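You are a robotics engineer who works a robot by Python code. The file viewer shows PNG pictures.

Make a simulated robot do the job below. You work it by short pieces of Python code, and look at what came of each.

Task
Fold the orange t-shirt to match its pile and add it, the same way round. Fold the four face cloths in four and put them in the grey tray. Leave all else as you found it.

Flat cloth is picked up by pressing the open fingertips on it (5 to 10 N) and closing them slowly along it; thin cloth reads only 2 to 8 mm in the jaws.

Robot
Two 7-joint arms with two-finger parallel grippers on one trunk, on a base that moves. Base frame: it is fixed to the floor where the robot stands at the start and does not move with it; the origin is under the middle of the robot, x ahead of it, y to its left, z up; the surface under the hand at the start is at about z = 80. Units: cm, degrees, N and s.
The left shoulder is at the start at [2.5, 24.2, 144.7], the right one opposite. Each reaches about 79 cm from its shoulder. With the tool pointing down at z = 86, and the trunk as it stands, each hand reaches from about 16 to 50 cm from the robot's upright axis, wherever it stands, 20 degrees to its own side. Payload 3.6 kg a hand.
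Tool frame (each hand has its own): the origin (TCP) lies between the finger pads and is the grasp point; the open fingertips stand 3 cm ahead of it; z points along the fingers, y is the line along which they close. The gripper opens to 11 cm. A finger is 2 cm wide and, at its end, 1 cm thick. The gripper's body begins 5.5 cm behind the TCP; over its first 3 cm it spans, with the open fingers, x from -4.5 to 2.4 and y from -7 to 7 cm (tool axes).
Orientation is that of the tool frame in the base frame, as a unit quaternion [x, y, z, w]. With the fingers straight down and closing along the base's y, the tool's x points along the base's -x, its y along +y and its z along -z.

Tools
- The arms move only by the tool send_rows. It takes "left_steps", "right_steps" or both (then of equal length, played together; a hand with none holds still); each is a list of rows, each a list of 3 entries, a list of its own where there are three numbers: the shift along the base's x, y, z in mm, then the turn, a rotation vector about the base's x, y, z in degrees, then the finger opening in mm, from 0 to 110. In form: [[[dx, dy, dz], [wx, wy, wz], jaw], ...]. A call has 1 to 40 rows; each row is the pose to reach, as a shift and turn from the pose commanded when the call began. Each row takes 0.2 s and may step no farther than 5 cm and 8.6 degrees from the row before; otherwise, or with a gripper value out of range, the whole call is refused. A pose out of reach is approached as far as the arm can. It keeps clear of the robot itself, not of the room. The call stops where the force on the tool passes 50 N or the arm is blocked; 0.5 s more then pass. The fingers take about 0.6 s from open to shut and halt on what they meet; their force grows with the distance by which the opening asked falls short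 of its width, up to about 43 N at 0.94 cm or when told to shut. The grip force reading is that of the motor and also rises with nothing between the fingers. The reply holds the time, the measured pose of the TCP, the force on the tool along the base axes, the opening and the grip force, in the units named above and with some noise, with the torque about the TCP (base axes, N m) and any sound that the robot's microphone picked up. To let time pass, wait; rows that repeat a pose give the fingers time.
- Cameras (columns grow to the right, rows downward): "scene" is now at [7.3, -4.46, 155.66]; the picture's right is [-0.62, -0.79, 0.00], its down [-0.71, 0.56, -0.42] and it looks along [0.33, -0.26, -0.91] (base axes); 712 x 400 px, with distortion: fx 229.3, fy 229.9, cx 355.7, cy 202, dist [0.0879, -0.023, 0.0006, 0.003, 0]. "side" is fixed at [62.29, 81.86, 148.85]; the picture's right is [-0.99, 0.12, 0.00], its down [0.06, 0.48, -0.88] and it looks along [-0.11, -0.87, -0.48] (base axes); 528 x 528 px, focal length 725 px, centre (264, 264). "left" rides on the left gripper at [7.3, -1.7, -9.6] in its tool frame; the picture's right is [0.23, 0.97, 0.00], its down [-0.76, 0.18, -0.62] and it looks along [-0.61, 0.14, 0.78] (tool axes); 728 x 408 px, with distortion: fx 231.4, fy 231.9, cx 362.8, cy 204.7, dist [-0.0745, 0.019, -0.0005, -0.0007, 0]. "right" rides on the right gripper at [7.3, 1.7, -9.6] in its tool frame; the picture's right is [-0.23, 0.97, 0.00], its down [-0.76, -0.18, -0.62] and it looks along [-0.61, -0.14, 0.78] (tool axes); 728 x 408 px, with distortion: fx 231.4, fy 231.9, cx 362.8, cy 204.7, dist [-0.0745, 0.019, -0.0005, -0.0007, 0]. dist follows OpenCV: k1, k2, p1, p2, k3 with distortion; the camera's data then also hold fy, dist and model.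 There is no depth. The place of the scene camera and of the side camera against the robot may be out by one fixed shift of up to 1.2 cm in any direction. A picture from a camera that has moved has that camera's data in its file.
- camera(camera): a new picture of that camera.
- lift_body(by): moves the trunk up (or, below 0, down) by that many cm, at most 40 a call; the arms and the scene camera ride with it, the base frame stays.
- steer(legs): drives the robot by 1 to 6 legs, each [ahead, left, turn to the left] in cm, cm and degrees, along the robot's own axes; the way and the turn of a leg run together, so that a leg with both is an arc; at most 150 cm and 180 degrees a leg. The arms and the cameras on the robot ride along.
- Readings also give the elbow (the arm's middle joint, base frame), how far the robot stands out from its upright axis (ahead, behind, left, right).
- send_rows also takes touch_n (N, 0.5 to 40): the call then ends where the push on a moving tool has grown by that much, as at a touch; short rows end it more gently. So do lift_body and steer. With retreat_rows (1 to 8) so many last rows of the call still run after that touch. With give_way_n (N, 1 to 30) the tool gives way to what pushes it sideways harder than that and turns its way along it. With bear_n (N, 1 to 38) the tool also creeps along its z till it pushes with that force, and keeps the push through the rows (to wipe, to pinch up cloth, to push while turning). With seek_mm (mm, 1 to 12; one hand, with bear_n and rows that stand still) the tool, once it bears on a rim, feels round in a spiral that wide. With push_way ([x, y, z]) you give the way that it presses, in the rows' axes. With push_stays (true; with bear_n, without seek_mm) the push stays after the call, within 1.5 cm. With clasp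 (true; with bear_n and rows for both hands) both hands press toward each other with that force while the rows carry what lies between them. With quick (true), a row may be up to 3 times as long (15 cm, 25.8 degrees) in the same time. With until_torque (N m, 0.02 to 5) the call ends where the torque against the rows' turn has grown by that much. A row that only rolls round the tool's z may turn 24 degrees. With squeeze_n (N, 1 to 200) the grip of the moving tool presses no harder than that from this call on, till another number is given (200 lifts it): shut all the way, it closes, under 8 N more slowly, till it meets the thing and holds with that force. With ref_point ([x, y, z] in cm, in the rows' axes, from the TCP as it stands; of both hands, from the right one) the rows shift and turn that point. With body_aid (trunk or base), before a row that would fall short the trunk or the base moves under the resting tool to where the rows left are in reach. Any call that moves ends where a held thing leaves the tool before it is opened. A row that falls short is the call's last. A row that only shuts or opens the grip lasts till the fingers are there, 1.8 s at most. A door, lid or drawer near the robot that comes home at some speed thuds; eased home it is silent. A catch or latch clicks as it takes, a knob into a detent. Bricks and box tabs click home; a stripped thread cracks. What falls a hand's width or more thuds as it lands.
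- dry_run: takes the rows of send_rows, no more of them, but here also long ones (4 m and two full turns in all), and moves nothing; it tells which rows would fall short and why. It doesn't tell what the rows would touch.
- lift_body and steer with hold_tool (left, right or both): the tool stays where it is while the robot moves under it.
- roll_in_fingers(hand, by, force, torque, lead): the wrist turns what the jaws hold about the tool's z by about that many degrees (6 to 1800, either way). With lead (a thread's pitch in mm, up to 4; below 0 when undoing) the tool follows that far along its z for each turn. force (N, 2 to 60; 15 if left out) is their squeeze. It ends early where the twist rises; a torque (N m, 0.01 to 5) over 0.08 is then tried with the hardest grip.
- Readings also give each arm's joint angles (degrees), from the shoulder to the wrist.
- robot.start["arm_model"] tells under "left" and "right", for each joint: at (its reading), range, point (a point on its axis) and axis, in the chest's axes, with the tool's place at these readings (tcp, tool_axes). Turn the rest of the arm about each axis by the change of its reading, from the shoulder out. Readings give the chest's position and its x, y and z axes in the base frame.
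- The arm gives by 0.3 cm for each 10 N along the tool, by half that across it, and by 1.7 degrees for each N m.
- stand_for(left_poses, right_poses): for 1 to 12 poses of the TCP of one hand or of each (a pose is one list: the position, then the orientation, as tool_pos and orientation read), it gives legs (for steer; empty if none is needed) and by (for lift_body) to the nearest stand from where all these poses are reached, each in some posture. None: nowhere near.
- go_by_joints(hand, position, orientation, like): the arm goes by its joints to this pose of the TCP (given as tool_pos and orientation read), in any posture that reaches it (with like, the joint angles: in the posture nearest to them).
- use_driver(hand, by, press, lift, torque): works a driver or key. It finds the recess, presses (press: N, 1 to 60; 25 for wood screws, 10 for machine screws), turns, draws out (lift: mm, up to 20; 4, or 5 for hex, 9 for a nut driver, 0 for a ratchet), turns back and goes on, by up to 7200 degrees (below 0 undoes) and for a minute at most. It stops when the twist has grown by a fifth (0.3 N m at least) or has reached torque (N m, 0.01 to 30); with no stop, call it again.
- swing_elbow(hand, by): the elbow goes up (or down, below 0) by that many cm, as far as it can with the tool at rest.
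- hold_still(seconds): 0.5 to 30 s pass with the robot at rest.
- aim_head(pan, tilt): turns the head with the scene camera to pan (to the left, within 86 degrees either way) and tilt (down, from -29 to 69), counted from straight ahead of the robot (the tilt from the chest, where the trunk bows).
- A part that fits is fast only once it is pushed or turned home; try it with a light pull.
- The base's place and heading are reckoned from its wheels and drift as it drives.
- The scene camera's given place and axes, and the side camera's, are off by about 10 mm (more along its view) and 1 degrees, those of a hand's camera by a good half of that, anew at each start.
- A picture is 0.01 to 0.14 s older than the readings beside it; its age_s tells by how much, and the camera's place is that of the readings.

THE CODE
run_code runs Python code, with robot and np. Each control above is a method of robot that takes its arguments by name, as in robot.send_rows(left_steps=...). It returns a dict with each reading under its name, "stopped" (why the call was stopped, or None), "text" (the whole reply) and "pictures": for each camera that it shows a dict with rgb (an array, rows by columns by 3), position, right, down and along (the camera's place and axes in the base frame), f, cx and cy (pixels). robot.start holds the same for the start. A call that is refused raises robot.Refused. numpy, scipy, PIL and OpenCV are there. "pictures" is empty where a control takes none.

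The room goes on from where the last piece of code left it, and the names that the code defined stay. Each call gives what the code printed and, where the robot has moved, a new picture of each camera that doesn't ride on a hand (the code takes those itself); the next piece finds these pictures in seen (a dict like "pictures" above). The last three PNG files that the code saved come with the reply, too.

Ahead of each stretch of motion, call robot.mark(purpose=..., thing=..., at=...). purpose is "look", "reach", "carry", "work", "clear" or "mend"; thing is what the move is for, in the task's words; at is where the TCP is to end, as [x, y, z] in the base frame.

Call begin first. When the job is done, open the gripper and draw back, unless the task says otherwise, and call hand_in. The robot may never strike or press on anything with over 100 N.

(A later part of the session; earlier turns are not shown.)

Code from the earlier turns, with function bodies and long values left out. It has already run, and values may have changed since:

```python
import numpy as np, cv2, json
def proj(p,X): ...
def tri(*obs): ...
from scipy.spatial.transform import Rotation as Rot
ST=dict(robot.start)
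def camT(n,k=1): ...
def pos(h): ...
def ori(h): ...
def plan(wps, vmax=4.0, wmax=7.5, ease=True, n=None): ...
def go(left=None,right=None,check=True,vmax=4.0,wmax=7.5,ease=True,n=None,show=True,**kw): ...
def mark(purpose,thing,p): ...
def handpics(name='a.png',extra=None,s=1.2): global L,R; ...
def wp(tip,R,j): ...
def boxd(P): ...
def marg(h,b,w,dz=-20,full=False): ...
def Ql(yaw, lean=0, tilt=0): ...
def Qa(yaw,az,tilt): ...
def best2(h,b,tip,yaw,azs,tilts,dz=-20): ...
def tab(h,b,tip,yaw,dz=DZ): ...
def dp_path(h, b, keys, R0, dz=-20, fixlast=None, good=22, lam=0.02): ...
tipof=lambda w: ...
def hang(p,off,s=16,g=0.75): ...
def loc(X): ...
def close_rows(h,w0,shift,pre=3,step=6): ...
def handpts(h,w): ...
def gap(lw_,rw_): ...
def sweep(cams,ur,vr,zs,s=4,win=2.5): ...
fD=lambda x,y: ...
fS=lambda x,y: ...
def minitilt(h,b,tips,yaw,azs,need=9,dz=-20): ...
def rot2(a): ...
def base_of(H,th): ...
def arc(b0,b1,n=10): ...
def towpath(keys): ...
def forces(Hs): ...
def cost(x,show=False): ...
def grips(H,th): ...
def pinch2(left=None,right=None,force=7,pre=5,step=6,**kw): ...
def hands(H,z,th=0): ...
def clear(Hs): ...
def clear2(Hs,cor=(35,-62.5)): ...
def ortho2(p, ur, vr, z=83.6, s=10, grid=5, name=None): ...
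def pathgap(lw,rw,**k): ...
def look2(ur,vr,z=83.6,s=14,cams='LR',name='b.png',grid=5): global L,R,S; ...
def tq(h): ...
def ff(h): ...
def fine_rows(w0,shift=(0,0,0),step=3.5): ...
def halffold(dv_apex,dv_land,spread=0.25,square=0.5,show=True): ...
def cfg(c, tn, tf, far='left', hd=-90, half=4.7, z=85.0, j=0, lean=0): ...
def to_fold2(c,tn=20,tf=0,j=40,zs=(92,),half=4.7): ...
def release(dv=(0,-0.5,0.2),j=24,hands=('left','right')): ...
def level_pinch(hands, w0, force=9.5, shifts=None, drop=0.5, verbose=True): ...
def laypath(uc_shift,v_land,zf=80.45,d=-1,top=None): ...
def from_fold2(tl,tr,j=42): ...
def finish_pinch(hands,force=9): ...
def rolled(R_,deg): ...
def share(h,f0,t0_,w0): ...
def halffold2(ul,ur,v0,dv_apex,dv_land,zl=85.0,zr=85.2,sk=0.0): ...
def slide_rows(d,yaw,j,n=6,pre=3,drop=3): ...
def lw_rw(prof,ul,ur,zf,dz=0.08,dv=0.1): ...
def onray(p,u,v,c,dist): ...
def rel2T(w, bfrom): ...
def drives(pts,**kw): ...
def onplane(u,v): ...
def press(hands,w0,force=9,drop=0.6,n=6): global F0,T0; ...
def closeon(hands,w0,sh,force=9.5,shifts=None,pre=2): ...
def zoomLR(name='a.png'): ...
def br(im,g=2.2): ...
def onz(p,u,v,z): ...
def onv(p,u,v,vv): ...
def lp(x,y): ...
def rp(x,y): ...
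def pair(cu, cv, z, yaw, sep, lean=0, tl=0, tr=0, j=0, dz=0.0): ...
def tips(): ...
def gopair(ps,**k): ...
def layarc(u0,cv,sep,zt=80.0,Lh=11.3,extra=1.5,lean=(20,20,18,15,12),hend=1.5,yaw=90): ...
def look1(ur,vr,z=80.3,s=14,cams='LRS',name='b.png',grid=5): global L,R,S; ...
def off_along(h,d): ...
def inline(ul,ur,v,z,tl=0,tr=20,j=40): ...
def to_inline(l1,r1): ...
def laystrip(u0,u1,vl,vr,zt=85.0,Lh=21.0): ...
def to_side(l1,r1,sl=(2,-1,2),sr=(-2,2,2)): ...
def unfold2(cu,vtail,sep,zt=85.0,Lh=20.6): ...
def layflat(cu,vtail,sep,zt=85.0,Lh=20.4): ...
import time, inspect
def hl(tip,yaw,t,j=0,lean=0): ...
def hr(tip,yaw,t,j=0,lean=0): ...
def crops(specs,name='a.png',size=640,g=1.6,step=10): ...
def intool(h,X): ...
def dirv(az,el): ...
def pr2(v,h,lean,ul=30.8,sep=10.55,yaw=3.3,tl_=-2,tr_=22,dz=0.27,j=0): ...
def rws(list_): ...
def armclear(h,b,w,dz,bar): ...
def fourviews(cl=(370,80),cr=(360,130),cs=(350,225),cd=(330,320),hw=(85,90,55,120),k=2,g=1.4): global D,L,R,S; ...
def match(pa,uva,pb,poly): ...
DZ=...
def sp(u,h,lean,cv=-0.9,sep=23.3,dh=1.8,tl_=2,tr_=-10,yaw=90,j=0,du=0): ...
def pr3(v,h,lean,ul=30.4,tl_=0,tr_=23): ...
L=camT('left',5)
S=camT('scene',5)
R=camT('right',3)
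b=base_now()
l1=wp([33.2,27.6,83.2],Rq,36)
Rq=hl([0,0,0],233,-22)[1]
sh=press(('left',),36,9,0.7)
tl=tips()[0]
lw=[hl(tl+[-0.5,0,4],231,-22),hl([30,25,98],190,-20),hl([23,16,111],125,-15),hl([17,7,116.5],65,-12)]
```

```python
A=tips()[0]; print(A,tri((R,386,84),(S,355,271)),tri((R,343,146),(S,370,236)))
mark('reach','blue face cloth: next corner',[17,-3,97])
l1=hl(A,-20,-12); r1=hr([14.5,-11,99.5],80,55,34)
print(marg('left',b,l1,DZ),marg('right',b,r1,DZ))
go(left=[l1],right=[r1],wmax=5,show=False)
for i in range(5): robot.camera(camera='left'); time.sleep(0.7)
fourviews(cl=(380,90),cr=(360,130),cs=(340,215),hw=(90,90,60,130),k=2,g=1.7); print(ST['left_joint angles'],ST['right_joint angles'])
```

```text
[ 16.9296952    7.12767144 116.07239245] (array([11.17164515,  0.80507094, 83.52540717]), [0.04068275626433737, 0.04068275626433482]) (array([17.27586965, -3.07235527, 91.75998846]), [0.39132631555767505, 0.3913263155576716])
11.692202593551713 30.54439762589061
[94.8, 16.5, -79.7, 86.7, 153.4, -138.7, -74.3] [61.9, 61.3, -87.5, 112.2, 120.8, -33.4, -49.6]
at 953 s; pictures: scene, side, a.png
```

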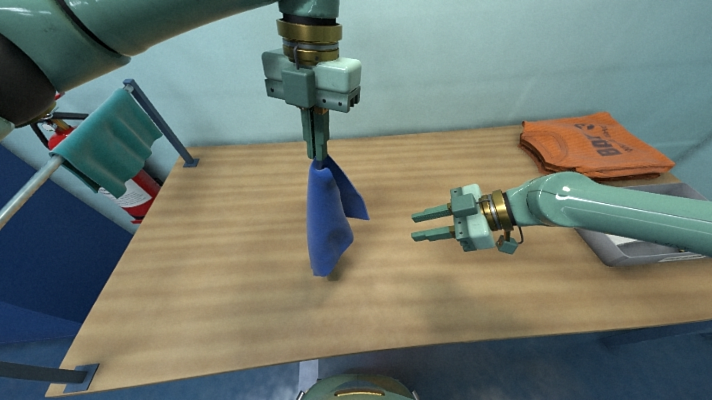

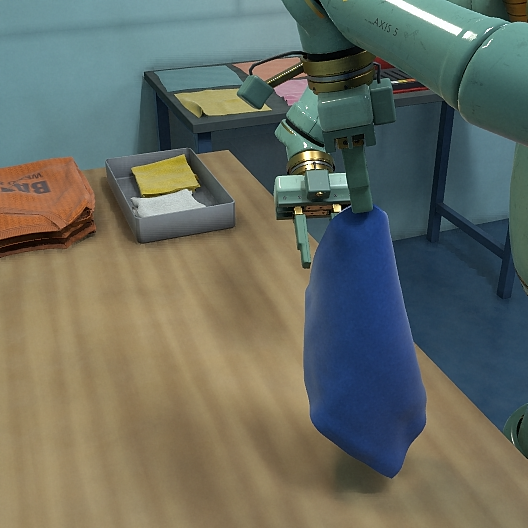

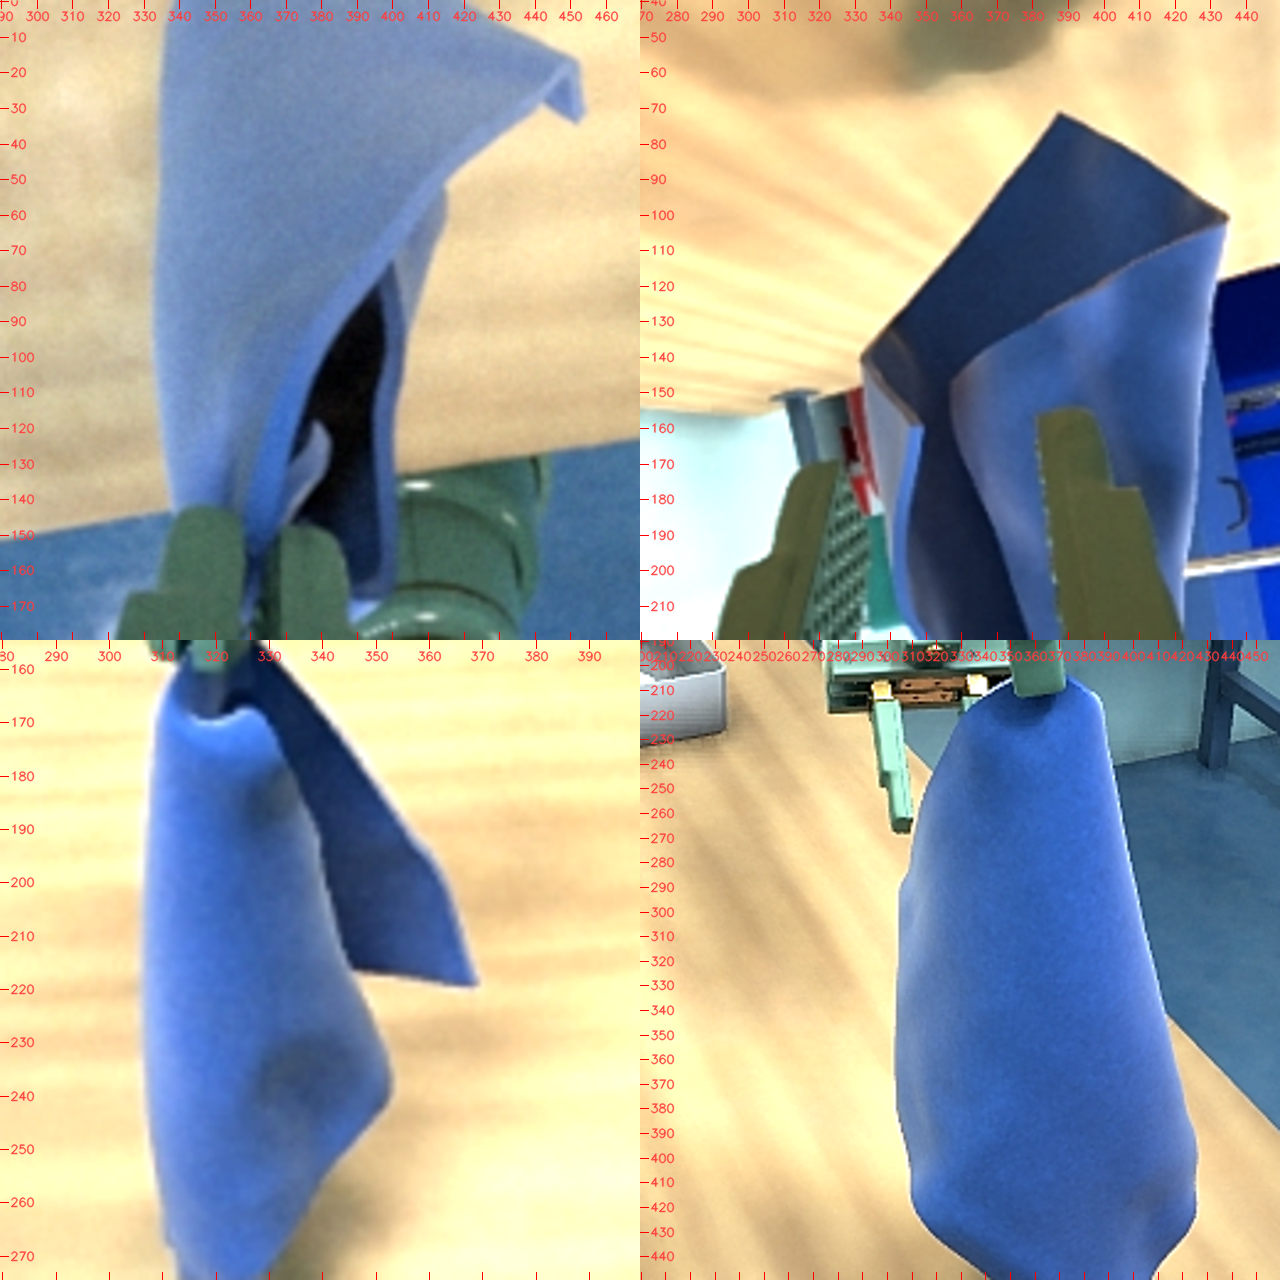

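```python
E_,e=tri((R,348,160),(S,369,219),(L,453,33)); print(np.round(E_,1),e,intool('right',E_),np.linalg.norm(E_-A))
print(tri((R,348,160),(S,369,219)))
X,e,q=match(R,(346,185),S,[(369,219),(363,199),(350,181)]); print('edge up',np.round(X,1),e,intool('right',X))
X,e,q=match(R,(339,149),S,[(369,219),(346,216)]); print('hem',np.round(X,1),e,intool('right',X))
X,e,q=match(R,(333,141),S,[(369,219),(346,216),(325,213)]); print('hem',np.round(X,1),e,intool('right',X))
print('roll',tri((R,358,148),(S,353,238)))
```

```text
[17.9 -2.2 97.1] [0.20522308349277033, 0.41726825053486394, 0.46115629648770107] [-3.4  -1.84 11.92] 21.178397788581027
(array([18.10833803, -2.4547498 , 97.03658936]), [0.1965415697606596, 0.19654156976066053])
edge up [19.  -1.8 99.4] 0.02719060868274519 [-5.64 -2.8  11.01]
hem [20.9  3.  94.4] 0.09247505505125247 [-4.47 -3.85 18.1 ]
hem [23.8  8.8 91.7] 0.056218974743091656 [-5.76 -5.73 24.72]
roll (array([16.32292383,  1.04690752, 94.62680947]), [1.4544385481518336, 1.4544385481518343])
at 953 s; pictures: none, as the robot has not moved
```

```python
E_=np.array([18.0,-2.35,97.05]); Rr=hr([0,0,0],74,60)[1]
pg=E_-Rr.apply([1.25,0.45,0.4])
mark('reach','blue face cloth: next corner',pg)
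go(right=[(pg-Rr.apply([0,0,5.0]),Rr,32)],show=False)
R0=camT('right'); S0=camT('scene'); print(np.round(proj(R0,E_)),np.round(proj(S0,E_)))
go(right=[(pg,Rr,30)],vmax=2,show=False)
R=camT('right'); S=camT('scene'); print(ST['right_joint angles'])
crops([(R0,(355,160),60),(R,(355,170),60),(S,(365,210),40)],g=1.7,size=560)
```

```text
[359. 141.] [368. 220.]
[64.9, 40.6, -95.8, 100.7, 97.6, -15.0, -30.7]
at 957 s; pictures: scene, side, a.png
```

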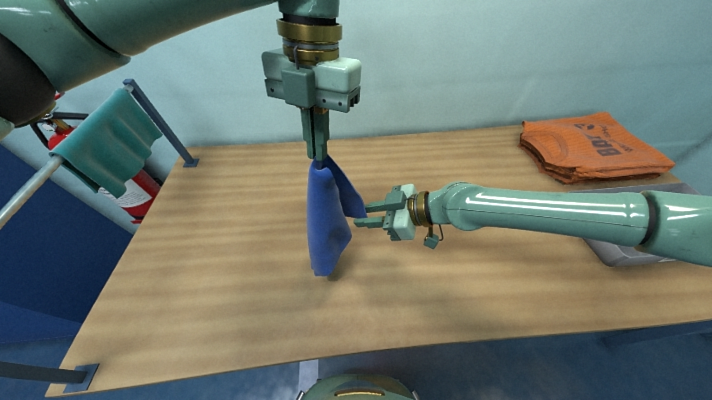

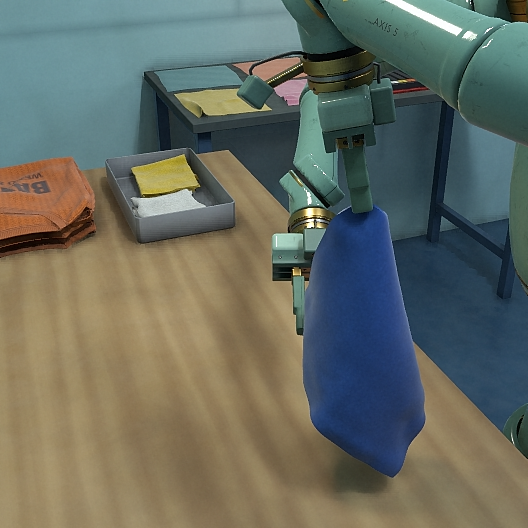

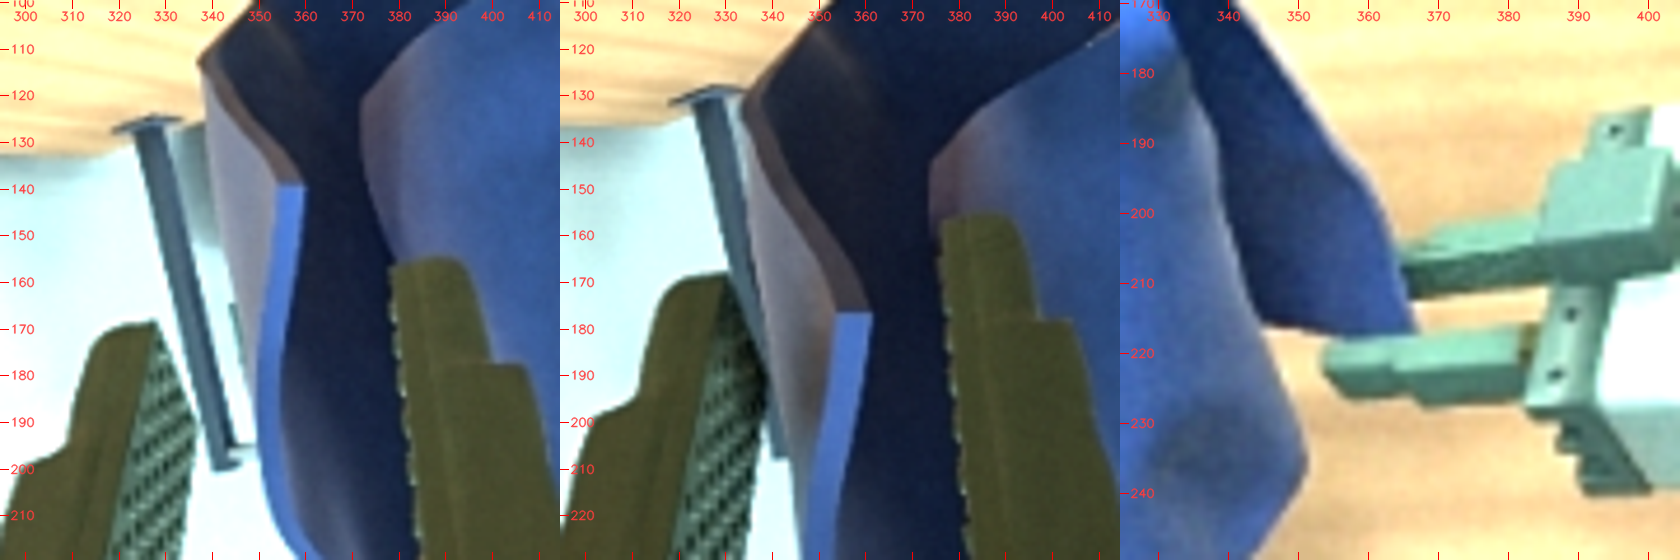

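```python
go(right=[(pos('right')+Rr.apply([0,0,0.4]),Rr,0)],n=4,ease=False,show=False)
print(ST['right_grip_width'],ST['right_grip_force'])
lw=[hl([17,12,114.5],-20,-8),hl([17,14.3,109],-20,-4),hl([17,10.5,100.5],-15,0)]
rw=[hr([17.5,-5,105],82,42),hr([17,-6,113],88,20),hr([17,-3,116.5],90,5)]
pl=plan({'left':lw,'right':rw},wmax=6.5,vmax=3); print(len(pl['left']),pathgap(lw,rw),np.round([np.linalg.norm(tipof(a)-tipof(c)) for a,c in zip(pl['left'],pl['right'])],1))
mark('work','blue face cloth: change to two neighbouring corners',rw[-1][0])
if ST['right_grip_width']>0.15:
    go(left=lw,right=rw,wmax=6.5,vmax=3,show=False)
    time.sleep(1.0)
    fourviews(cl=(360,130),cr=(360,100),cs=(340,215),hw=(100,100,75,130),k=1,g=1.7)
```

```text
0.28 31.3
13 4.3 [20.3 19.8 19.7 19.7 19.4 19.2 19.4 20.1 20.9 21.  20.7 20.8 20.9]
at 965 s; pictures: scene, side, a.png
```

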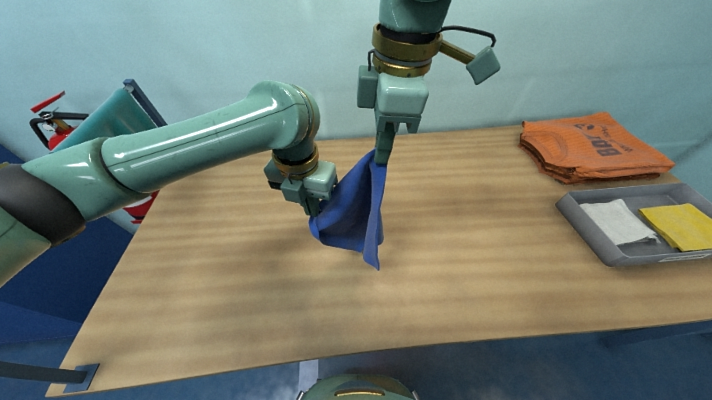

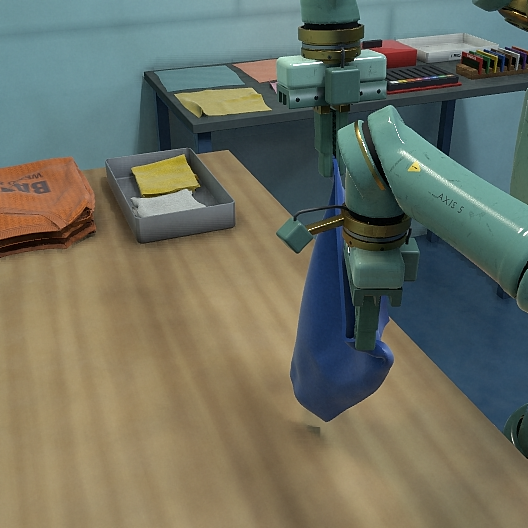

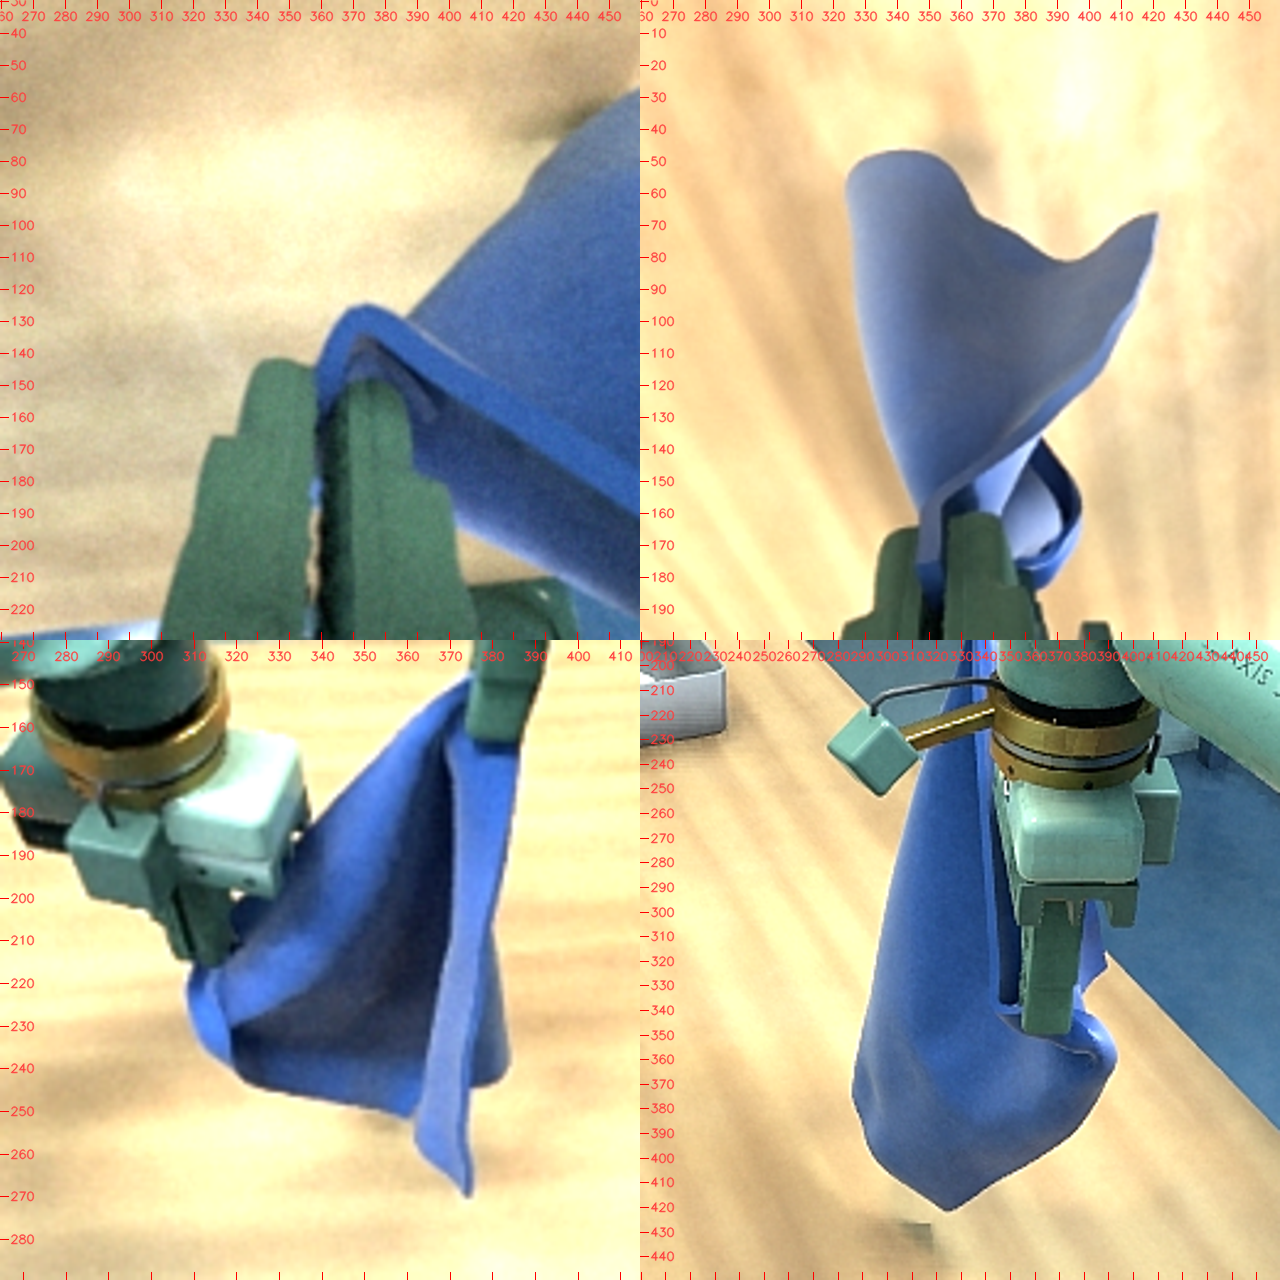

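```python
mark('reach','blue face cloth: next corner',[16,12,99])
go(left=[(pos('left'),ori('left'),24)],n=2,ease=False,show=False)
tl=tips()[0]
lw=[hl(tl+[0,2,2.5],-10,0,30),hl([16.5,16,103],45,-25,34),hl([14.5,14,99.5],100,-55,34)]
go(left=lw,wmax=8,show=False)
for i in range(4): robot.camera(camera='left'); time.sleep(0.7)
fourviews(cl=(360,130),cr=(370,100),cs=(375,215),hw=(90,90,65,130),k=2,g=1.7); print(ST['left_joint angles'])
```

```text
[39.3, 59.1, -59.6, 108.7, 121.0, -49.3, -47.4]
at 975 s; pictures: scene, side, a.png
```

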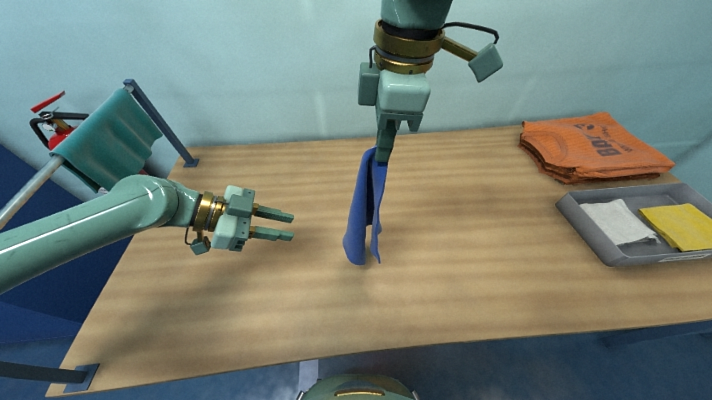

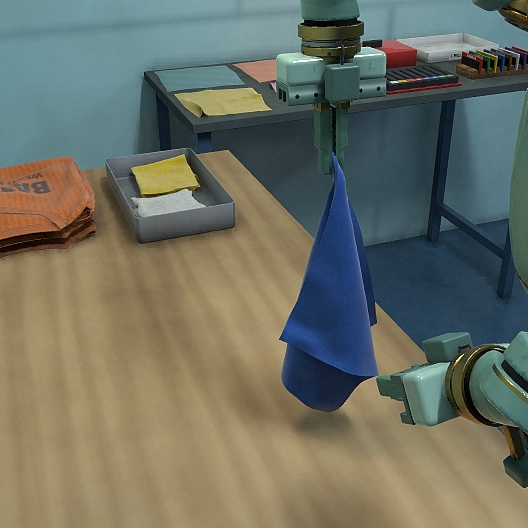

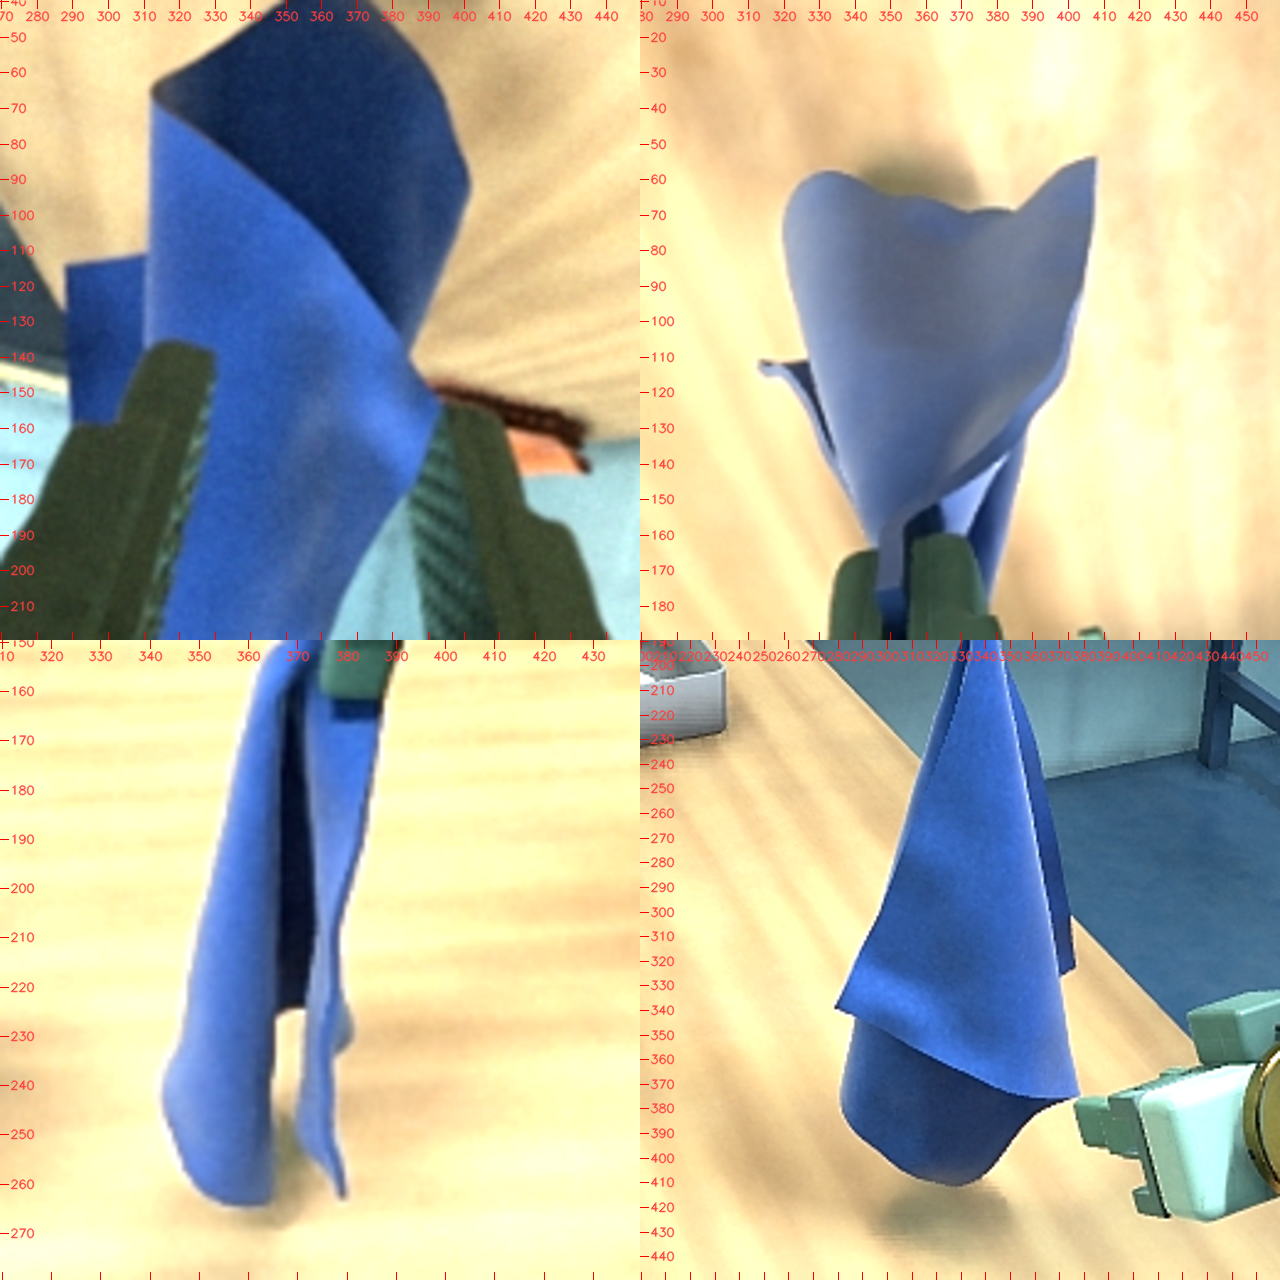

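```python
A=tips()[1]
Q_,e=tri((L,395,153),(R,313,111)); print('Q',np.round(Q_,1),e,np.linalg.norm(Q_-A))
F_,e=tri((L,312,65),(S,358,264.5)); print('near fold',np.round(F_,1),e)
H_,e,q=match(R,(326,111),L,[(395,153),(362,105),(312,65)]); print('hem',np.round(H_,1),e)
for X in (F_,H_): d=Q_-X; print(np.degrees(np.arctan2(d[1],d[0])),np.degrees(np.arctan2(d[2],np.hypot(d[0],d[1]))))
```

```text
Q [23.4 -0.8 95.1] [0.49292751952989317, 0.49292751952988706] 22.43655673285929
near fold [10.8  0.1 88.4] [0.11095208953068503, 0.11095208953068757]
hem [22.1  0.  94.8] 0.024059412070018896
-4.227393705605647 27.855024895999374
-32.57686034473011 11.45441483470148
at 975 s; pictures: none, as the robot has not moved
```

```python
rot=Rot.from_euler('z',95,degrees=True); Qp=A+rot.apply(Q_-A); print(Qp)
Rl=hl([0,0,0],84,-62)[1]; pg=Qp-Rl.apply([1.25,0,0.4])
l1=(pg-Rl.apply([0,0,8.5]),Rl,32); r1=hr(A,185,5)
print(marg('left',b,l1,DZ),marg('right',b,r1,DZ),pathgap([l1],[r1]))
mark('reach','blue face cloth: next corner',pg)
go(left=[l1],right=[r1],wmax=5,show=False)
for i in range(5): robot.camera(camera='left'); time.sleep(0.7)
fourviews(cl=(360,130),cr=(350,100),cs=(360,220),hw=(70,80,65,130),k=2,g=1.7); print([np.round(proj(p,Qp)) for p in (L,R,S)])
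```

```text
[14.19912798  3.14789375 95.10792906]
45.71524648101166 19.985459735060658 18.6
[array([364., 107.]), array([317., 108.]), array([345., 239.])]
at 982 s; pictures: scene, side, a.png
```

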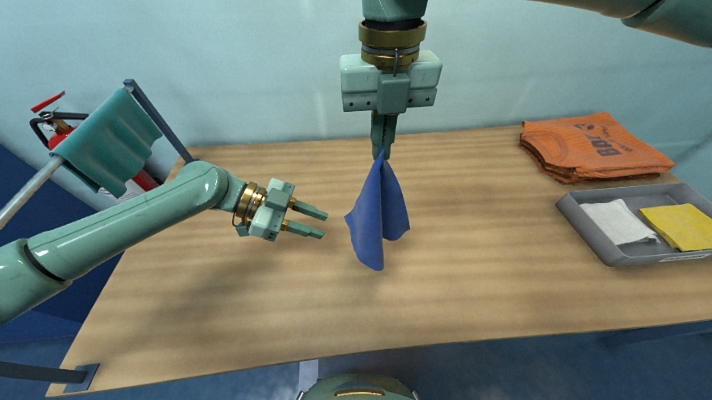

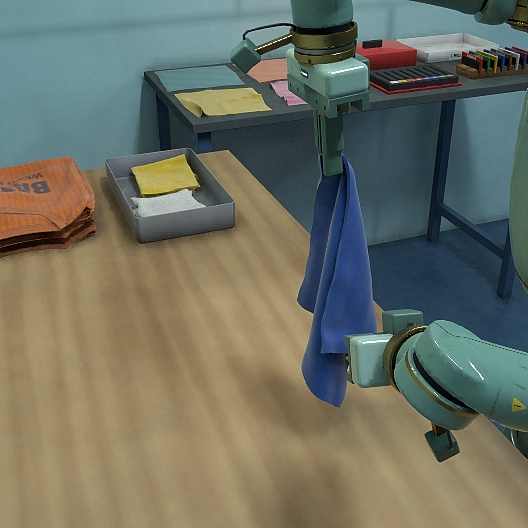

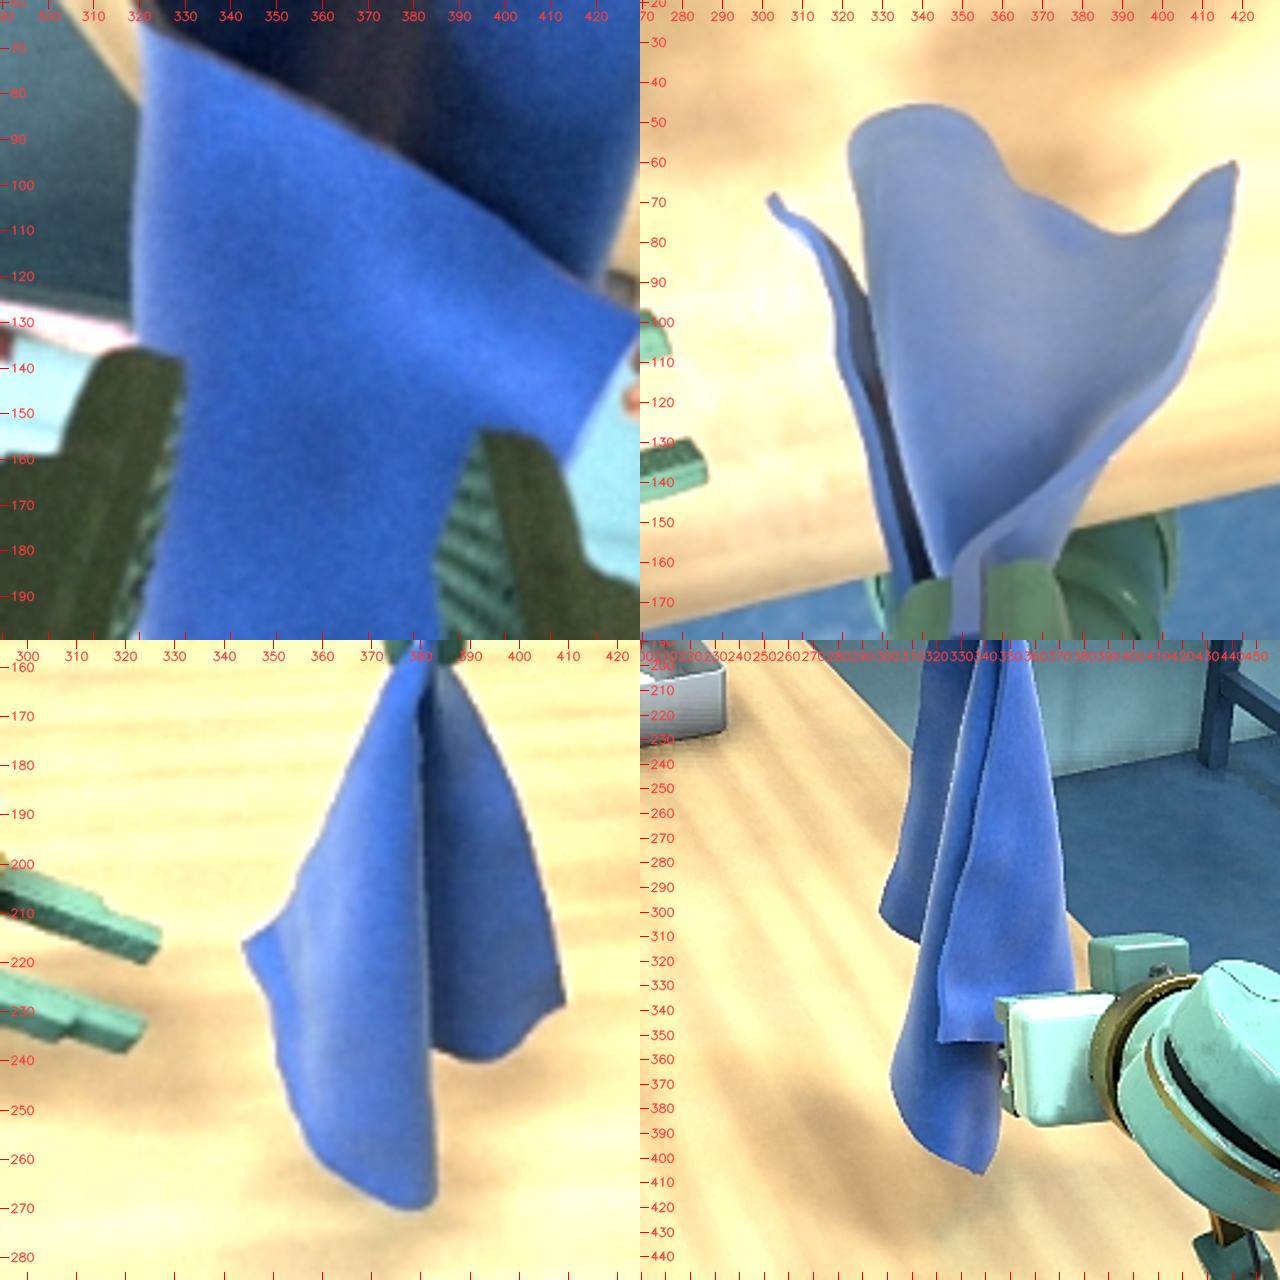

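```python
Q_,e=tri((L,432,128),(R,302,68),(S,344,216)); print('Q',np.round(Q_,1),e,np.linalg.norm(Q_-A))
Q2,e=tri((L,432,128),(S,344,216)); print('Q',np.round(Q2,1),e)
polyS=[(344,216),(349,227),(352,245),(358,259)]
for uv in [(415,118),(395,104),(370,90)]:
    X,e,q=match(L,uv,S,polyS); d=Q2-X; print('hem',np.round(X,1),round(e,2),round(np.degrees(np.arctan2(d[1],d[0]))),round(np.degrees(np.arctan2(d[2],np.hypot(d[0],d[1])))))
X,e,q=match(L,(414,160),R,[(302,68),(312,78),(318,92),(319,110)]); print('edge',np.round(X,1),e)
print('inner fold',tri((L,429,92),(R,326,50)))
for yaw in (45,55,65): print(yaw,[(t,round(marg('left',b,hl(Q_,yaw,-t),DZ))) for t in (45,55,65)])
```

```text
Q [19.7  3.5 95.8] [0.37534019724089335, 0.06795070401171682, 0.32689269401045135] 21.89683453463329
Q [19.7  3.4 95.8] [0.3498250926498995, 0.34982509264990835]
hem [18.2  2.5 94.9] 0.02 31 25
hem [16.5  2.  94.1] 0.03 23 25
hem [14.4  1.7 93.4] 0.02 18 23
edge [18.9  2.1 98. ] 0.004150061680988413
inner fold (array([19.99490841,  0.30619823, 91.97810953]), [0.7058299247795459, 0.7058299247795478])
45 [(45, 15), (55, 5), (65, -5)]
55 [(45, 24), (55, 15), (65, 6)]
65 [(45, 33), (55, 26), (65, 18)]
at 982 s; pictures: none, as the robot has not moved
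```

```python
Q_=np.array([19.7,3.45,95.8]); Rl=hl([0,0,0],52,-52)[1]; print(Rl.apply([0,1,0]))
pg=Q_-Rl.apply([1.55,0.5,0.4])
mark('reach','blue face cloth: next corner',pg)
go(left=[(pg-Rl.apply([0,0,5.0]),Rl,28)],show=False)
fourviews(cl=(360,150),cr=(320,90),cs=(345,215),hw=(60,60,40,130),k=1,g=1.7); print([np.round(proj(p,Q_)) for p in (L,R,S)])
```

```text
[ 7.88010754e-01 -6.15661475e-01  5.55111512e-17]
[array([375., 119.]), array([302.,  69.]), array([344., 217.])]
at 985 s; pictures: scene, side, a.png
```

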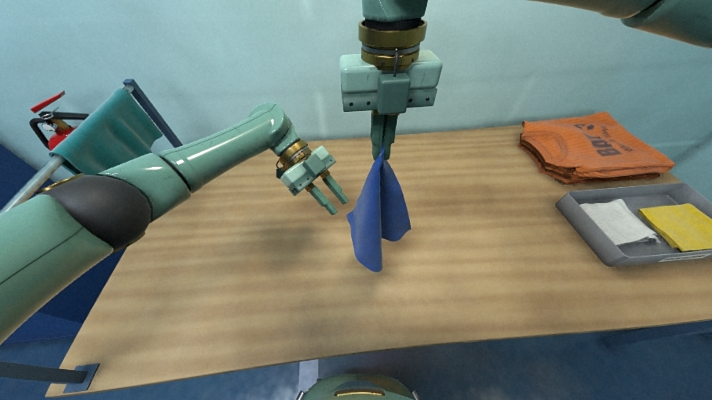

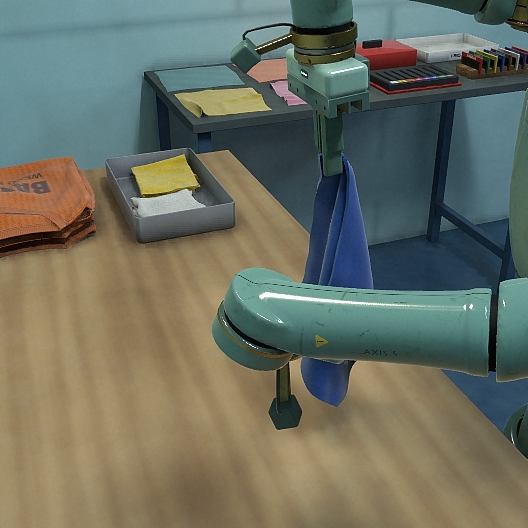

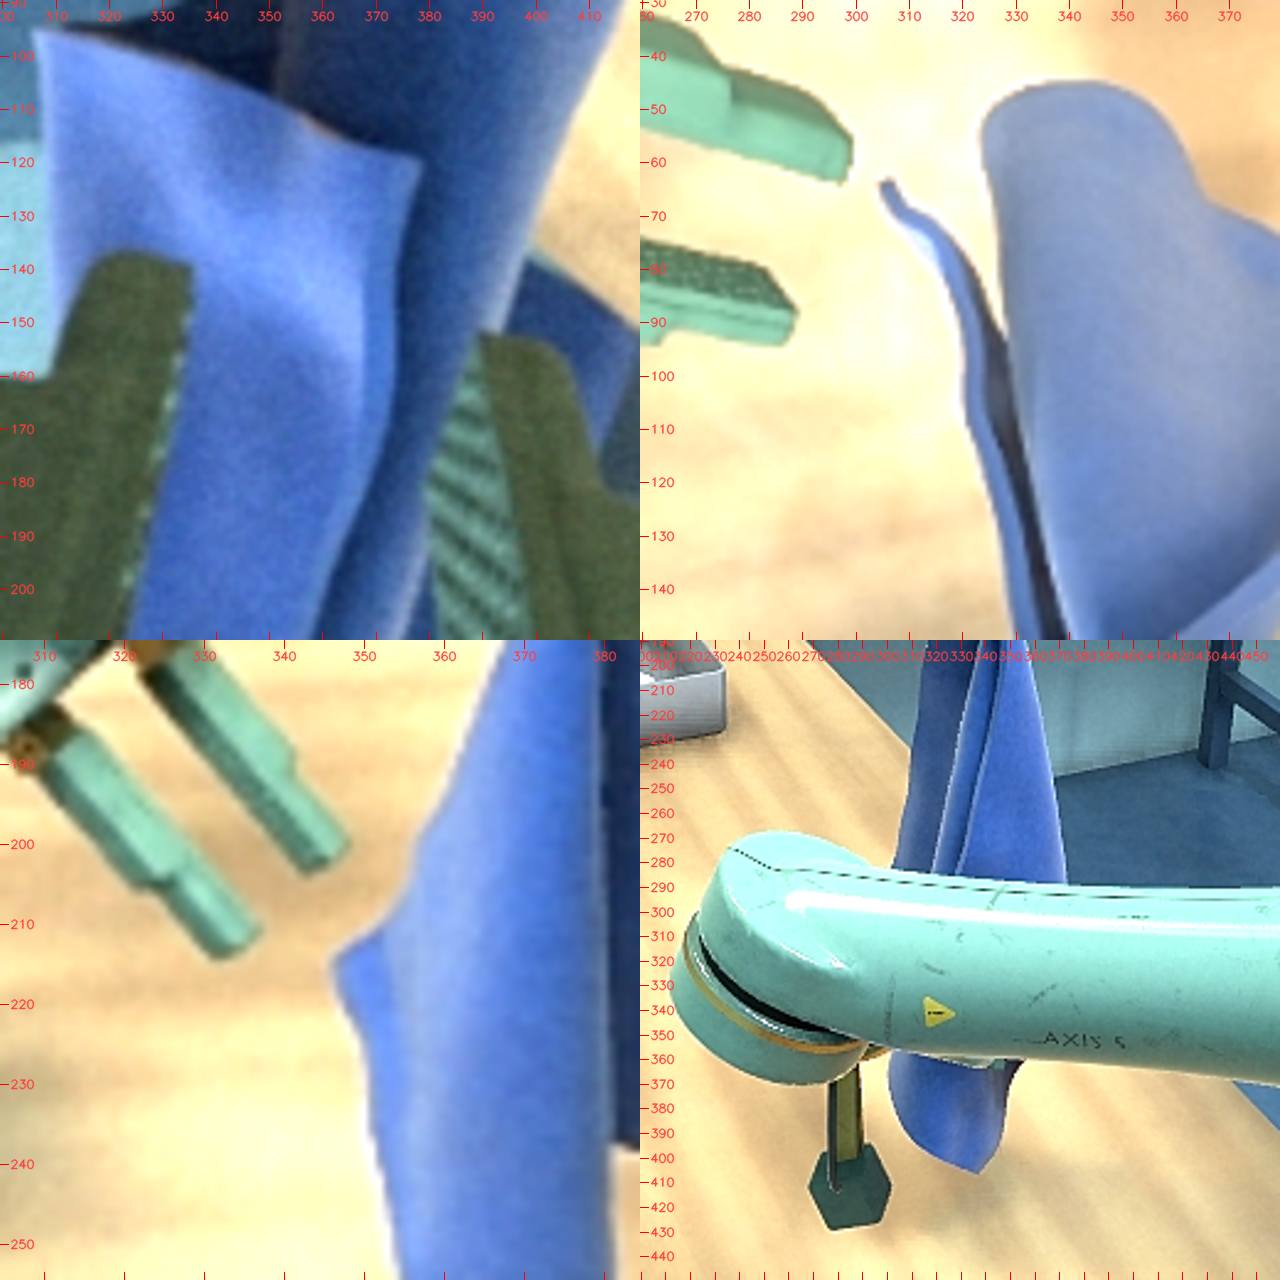

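```python
X,e=tri((L,377,120),(R,305,63),(S,346,215)); print(intool('left',X),e)
X2,e,q=match(L,(371,150),R,[(305,63),(314,73),(321,88),(323,110)]); print(intool('left',X2))
d=intool('left',X)-np.array([1.55,0.35,0.35]); print(d)
p2=pos('left')+Rl.apply(d)
go(left=[(p2,Rl,29)],vmax=2,show=False)
L0=camT('left')
go(left=[(p2+Rl.apply([0,-0.2,0]),Rl,0)],n=4,ease=False,show=False)
print(ST['left_grip_width'],ST['left_grip_force']); L=camT('left'); R=camT('right')
crops([(L0,(360,170),60),(L,(360,170),60),(R,(320,90),60)],g=1.7,size=560)
```

```text
[1.53 1.13 5.44] [0.4121518560239225, 0.21649912498551144, 0.2333960121901211]
[-0.66  0.95  6.  ]
[-0.02  0.78  5.09]
0.28 36.4
at 989 s; pictures: scene, side, a.png
```

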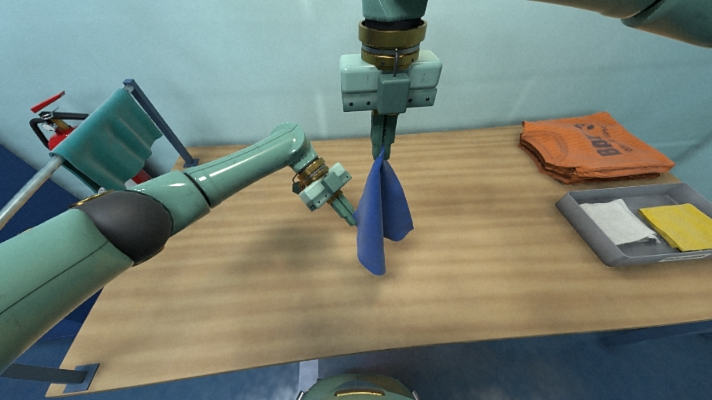

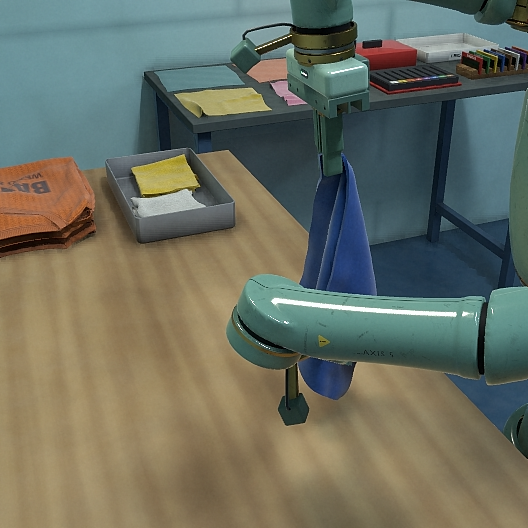

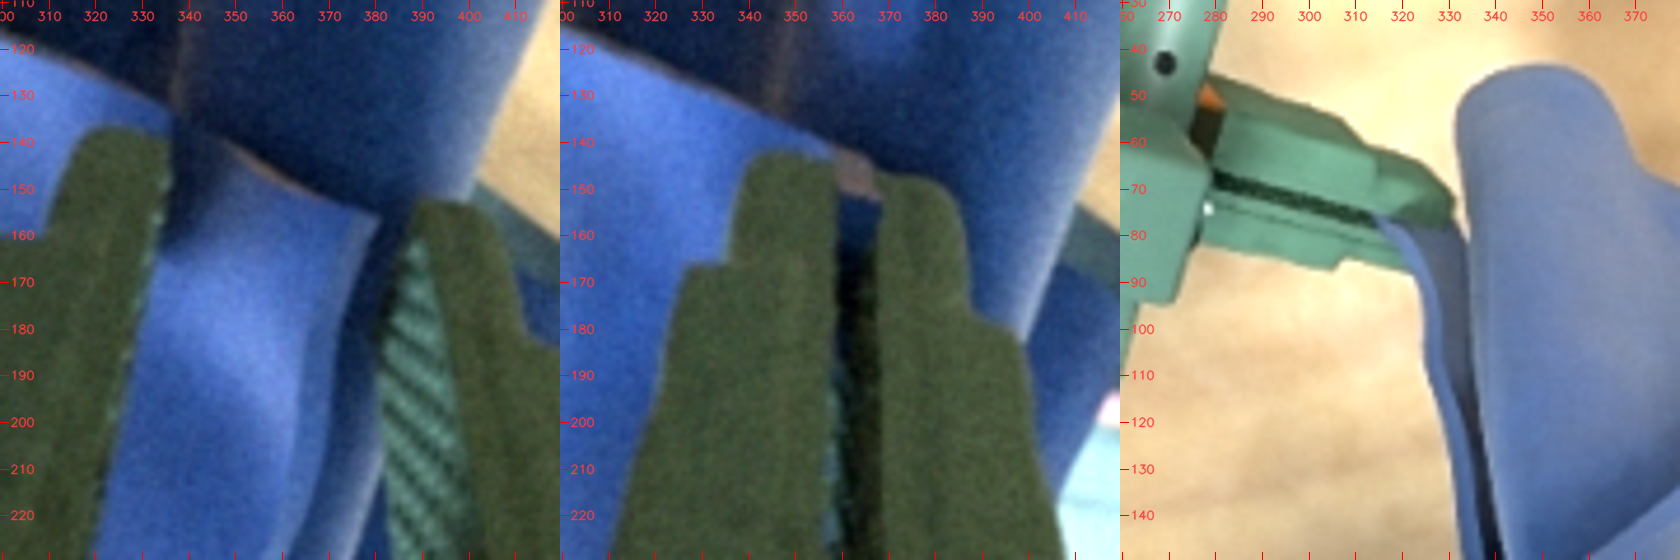

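```python
tl,tr=tips(); print(np.linalg.norm(tl-tr))
rE=hr([9,-10.6,110],90,-3); lE=hl([9,12.9,111],90,6); tE=tipof(rE)
a1=tr+0.3*(tE-tr); a2=tr+0.65*(tE-tr)
rw=[hr(a1,150,3),hr(a2,115,0),rE]; lw=[hl(a1+21*dirv(85,-52),72,-36),hl(a2+22*dirv(90,-22),84,-14),lE]
pl=plan({'left':lw,'right':rw},wmax=6.5,vmax=3); print(len(pl['left']),pathgap(lw,rw),np.round([np.linalg.norm(tipof(a)-tipof(c)) for a,c in zip(pl['left'],pl['right'])],1))
mark('work','blue face cloth: spread it by two corners',lE[0])
go(left=lw,right=rw,wmax=6.5,vmax=3)
time.sleep(1.5); handpics()
```

```text
21.457542157464463
17 6.3 [21.4 21.3 21.2 21.1 21.  21.  21.1 21.2 21.4 21.7 21.9 22.  22.1 22.4
 22.9 23.3 23.5]
t 993.7 stopped None
  left T [  8.99  12.46 113.92] F [0.3, -0.4, -0.7] w 0.25 g 36.0 elb [  5.7  39.2 135.2] q [102.8, 32.1, -96.3, 122.5, 131.3, -110.3, 34.9]
  right T [  9.04 -10.4  113.05] F [-0.3, -0.4, -0.4] w 0.28 g 31.2 elb [  4.7 -36.5 141.3] q [117.0, 29.8, -113.4, 122.9, 127.2, -86.8, 21.9]
  base [-2.25, 0.5, 14.7] [-25.8   1. ] chest [-0.29, 0.74, 131.08] [0.966, 0.2515, -0.0597] out [41.0, 30.0, 44.0, 44.0]
   {"left joints allow a turn about the tool's z of": [240.0, -180.0], "right joints allow a turn about the tool's z of": [180.0, -240.0]}
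at 995 s; pictures: scene, side, a.png
```

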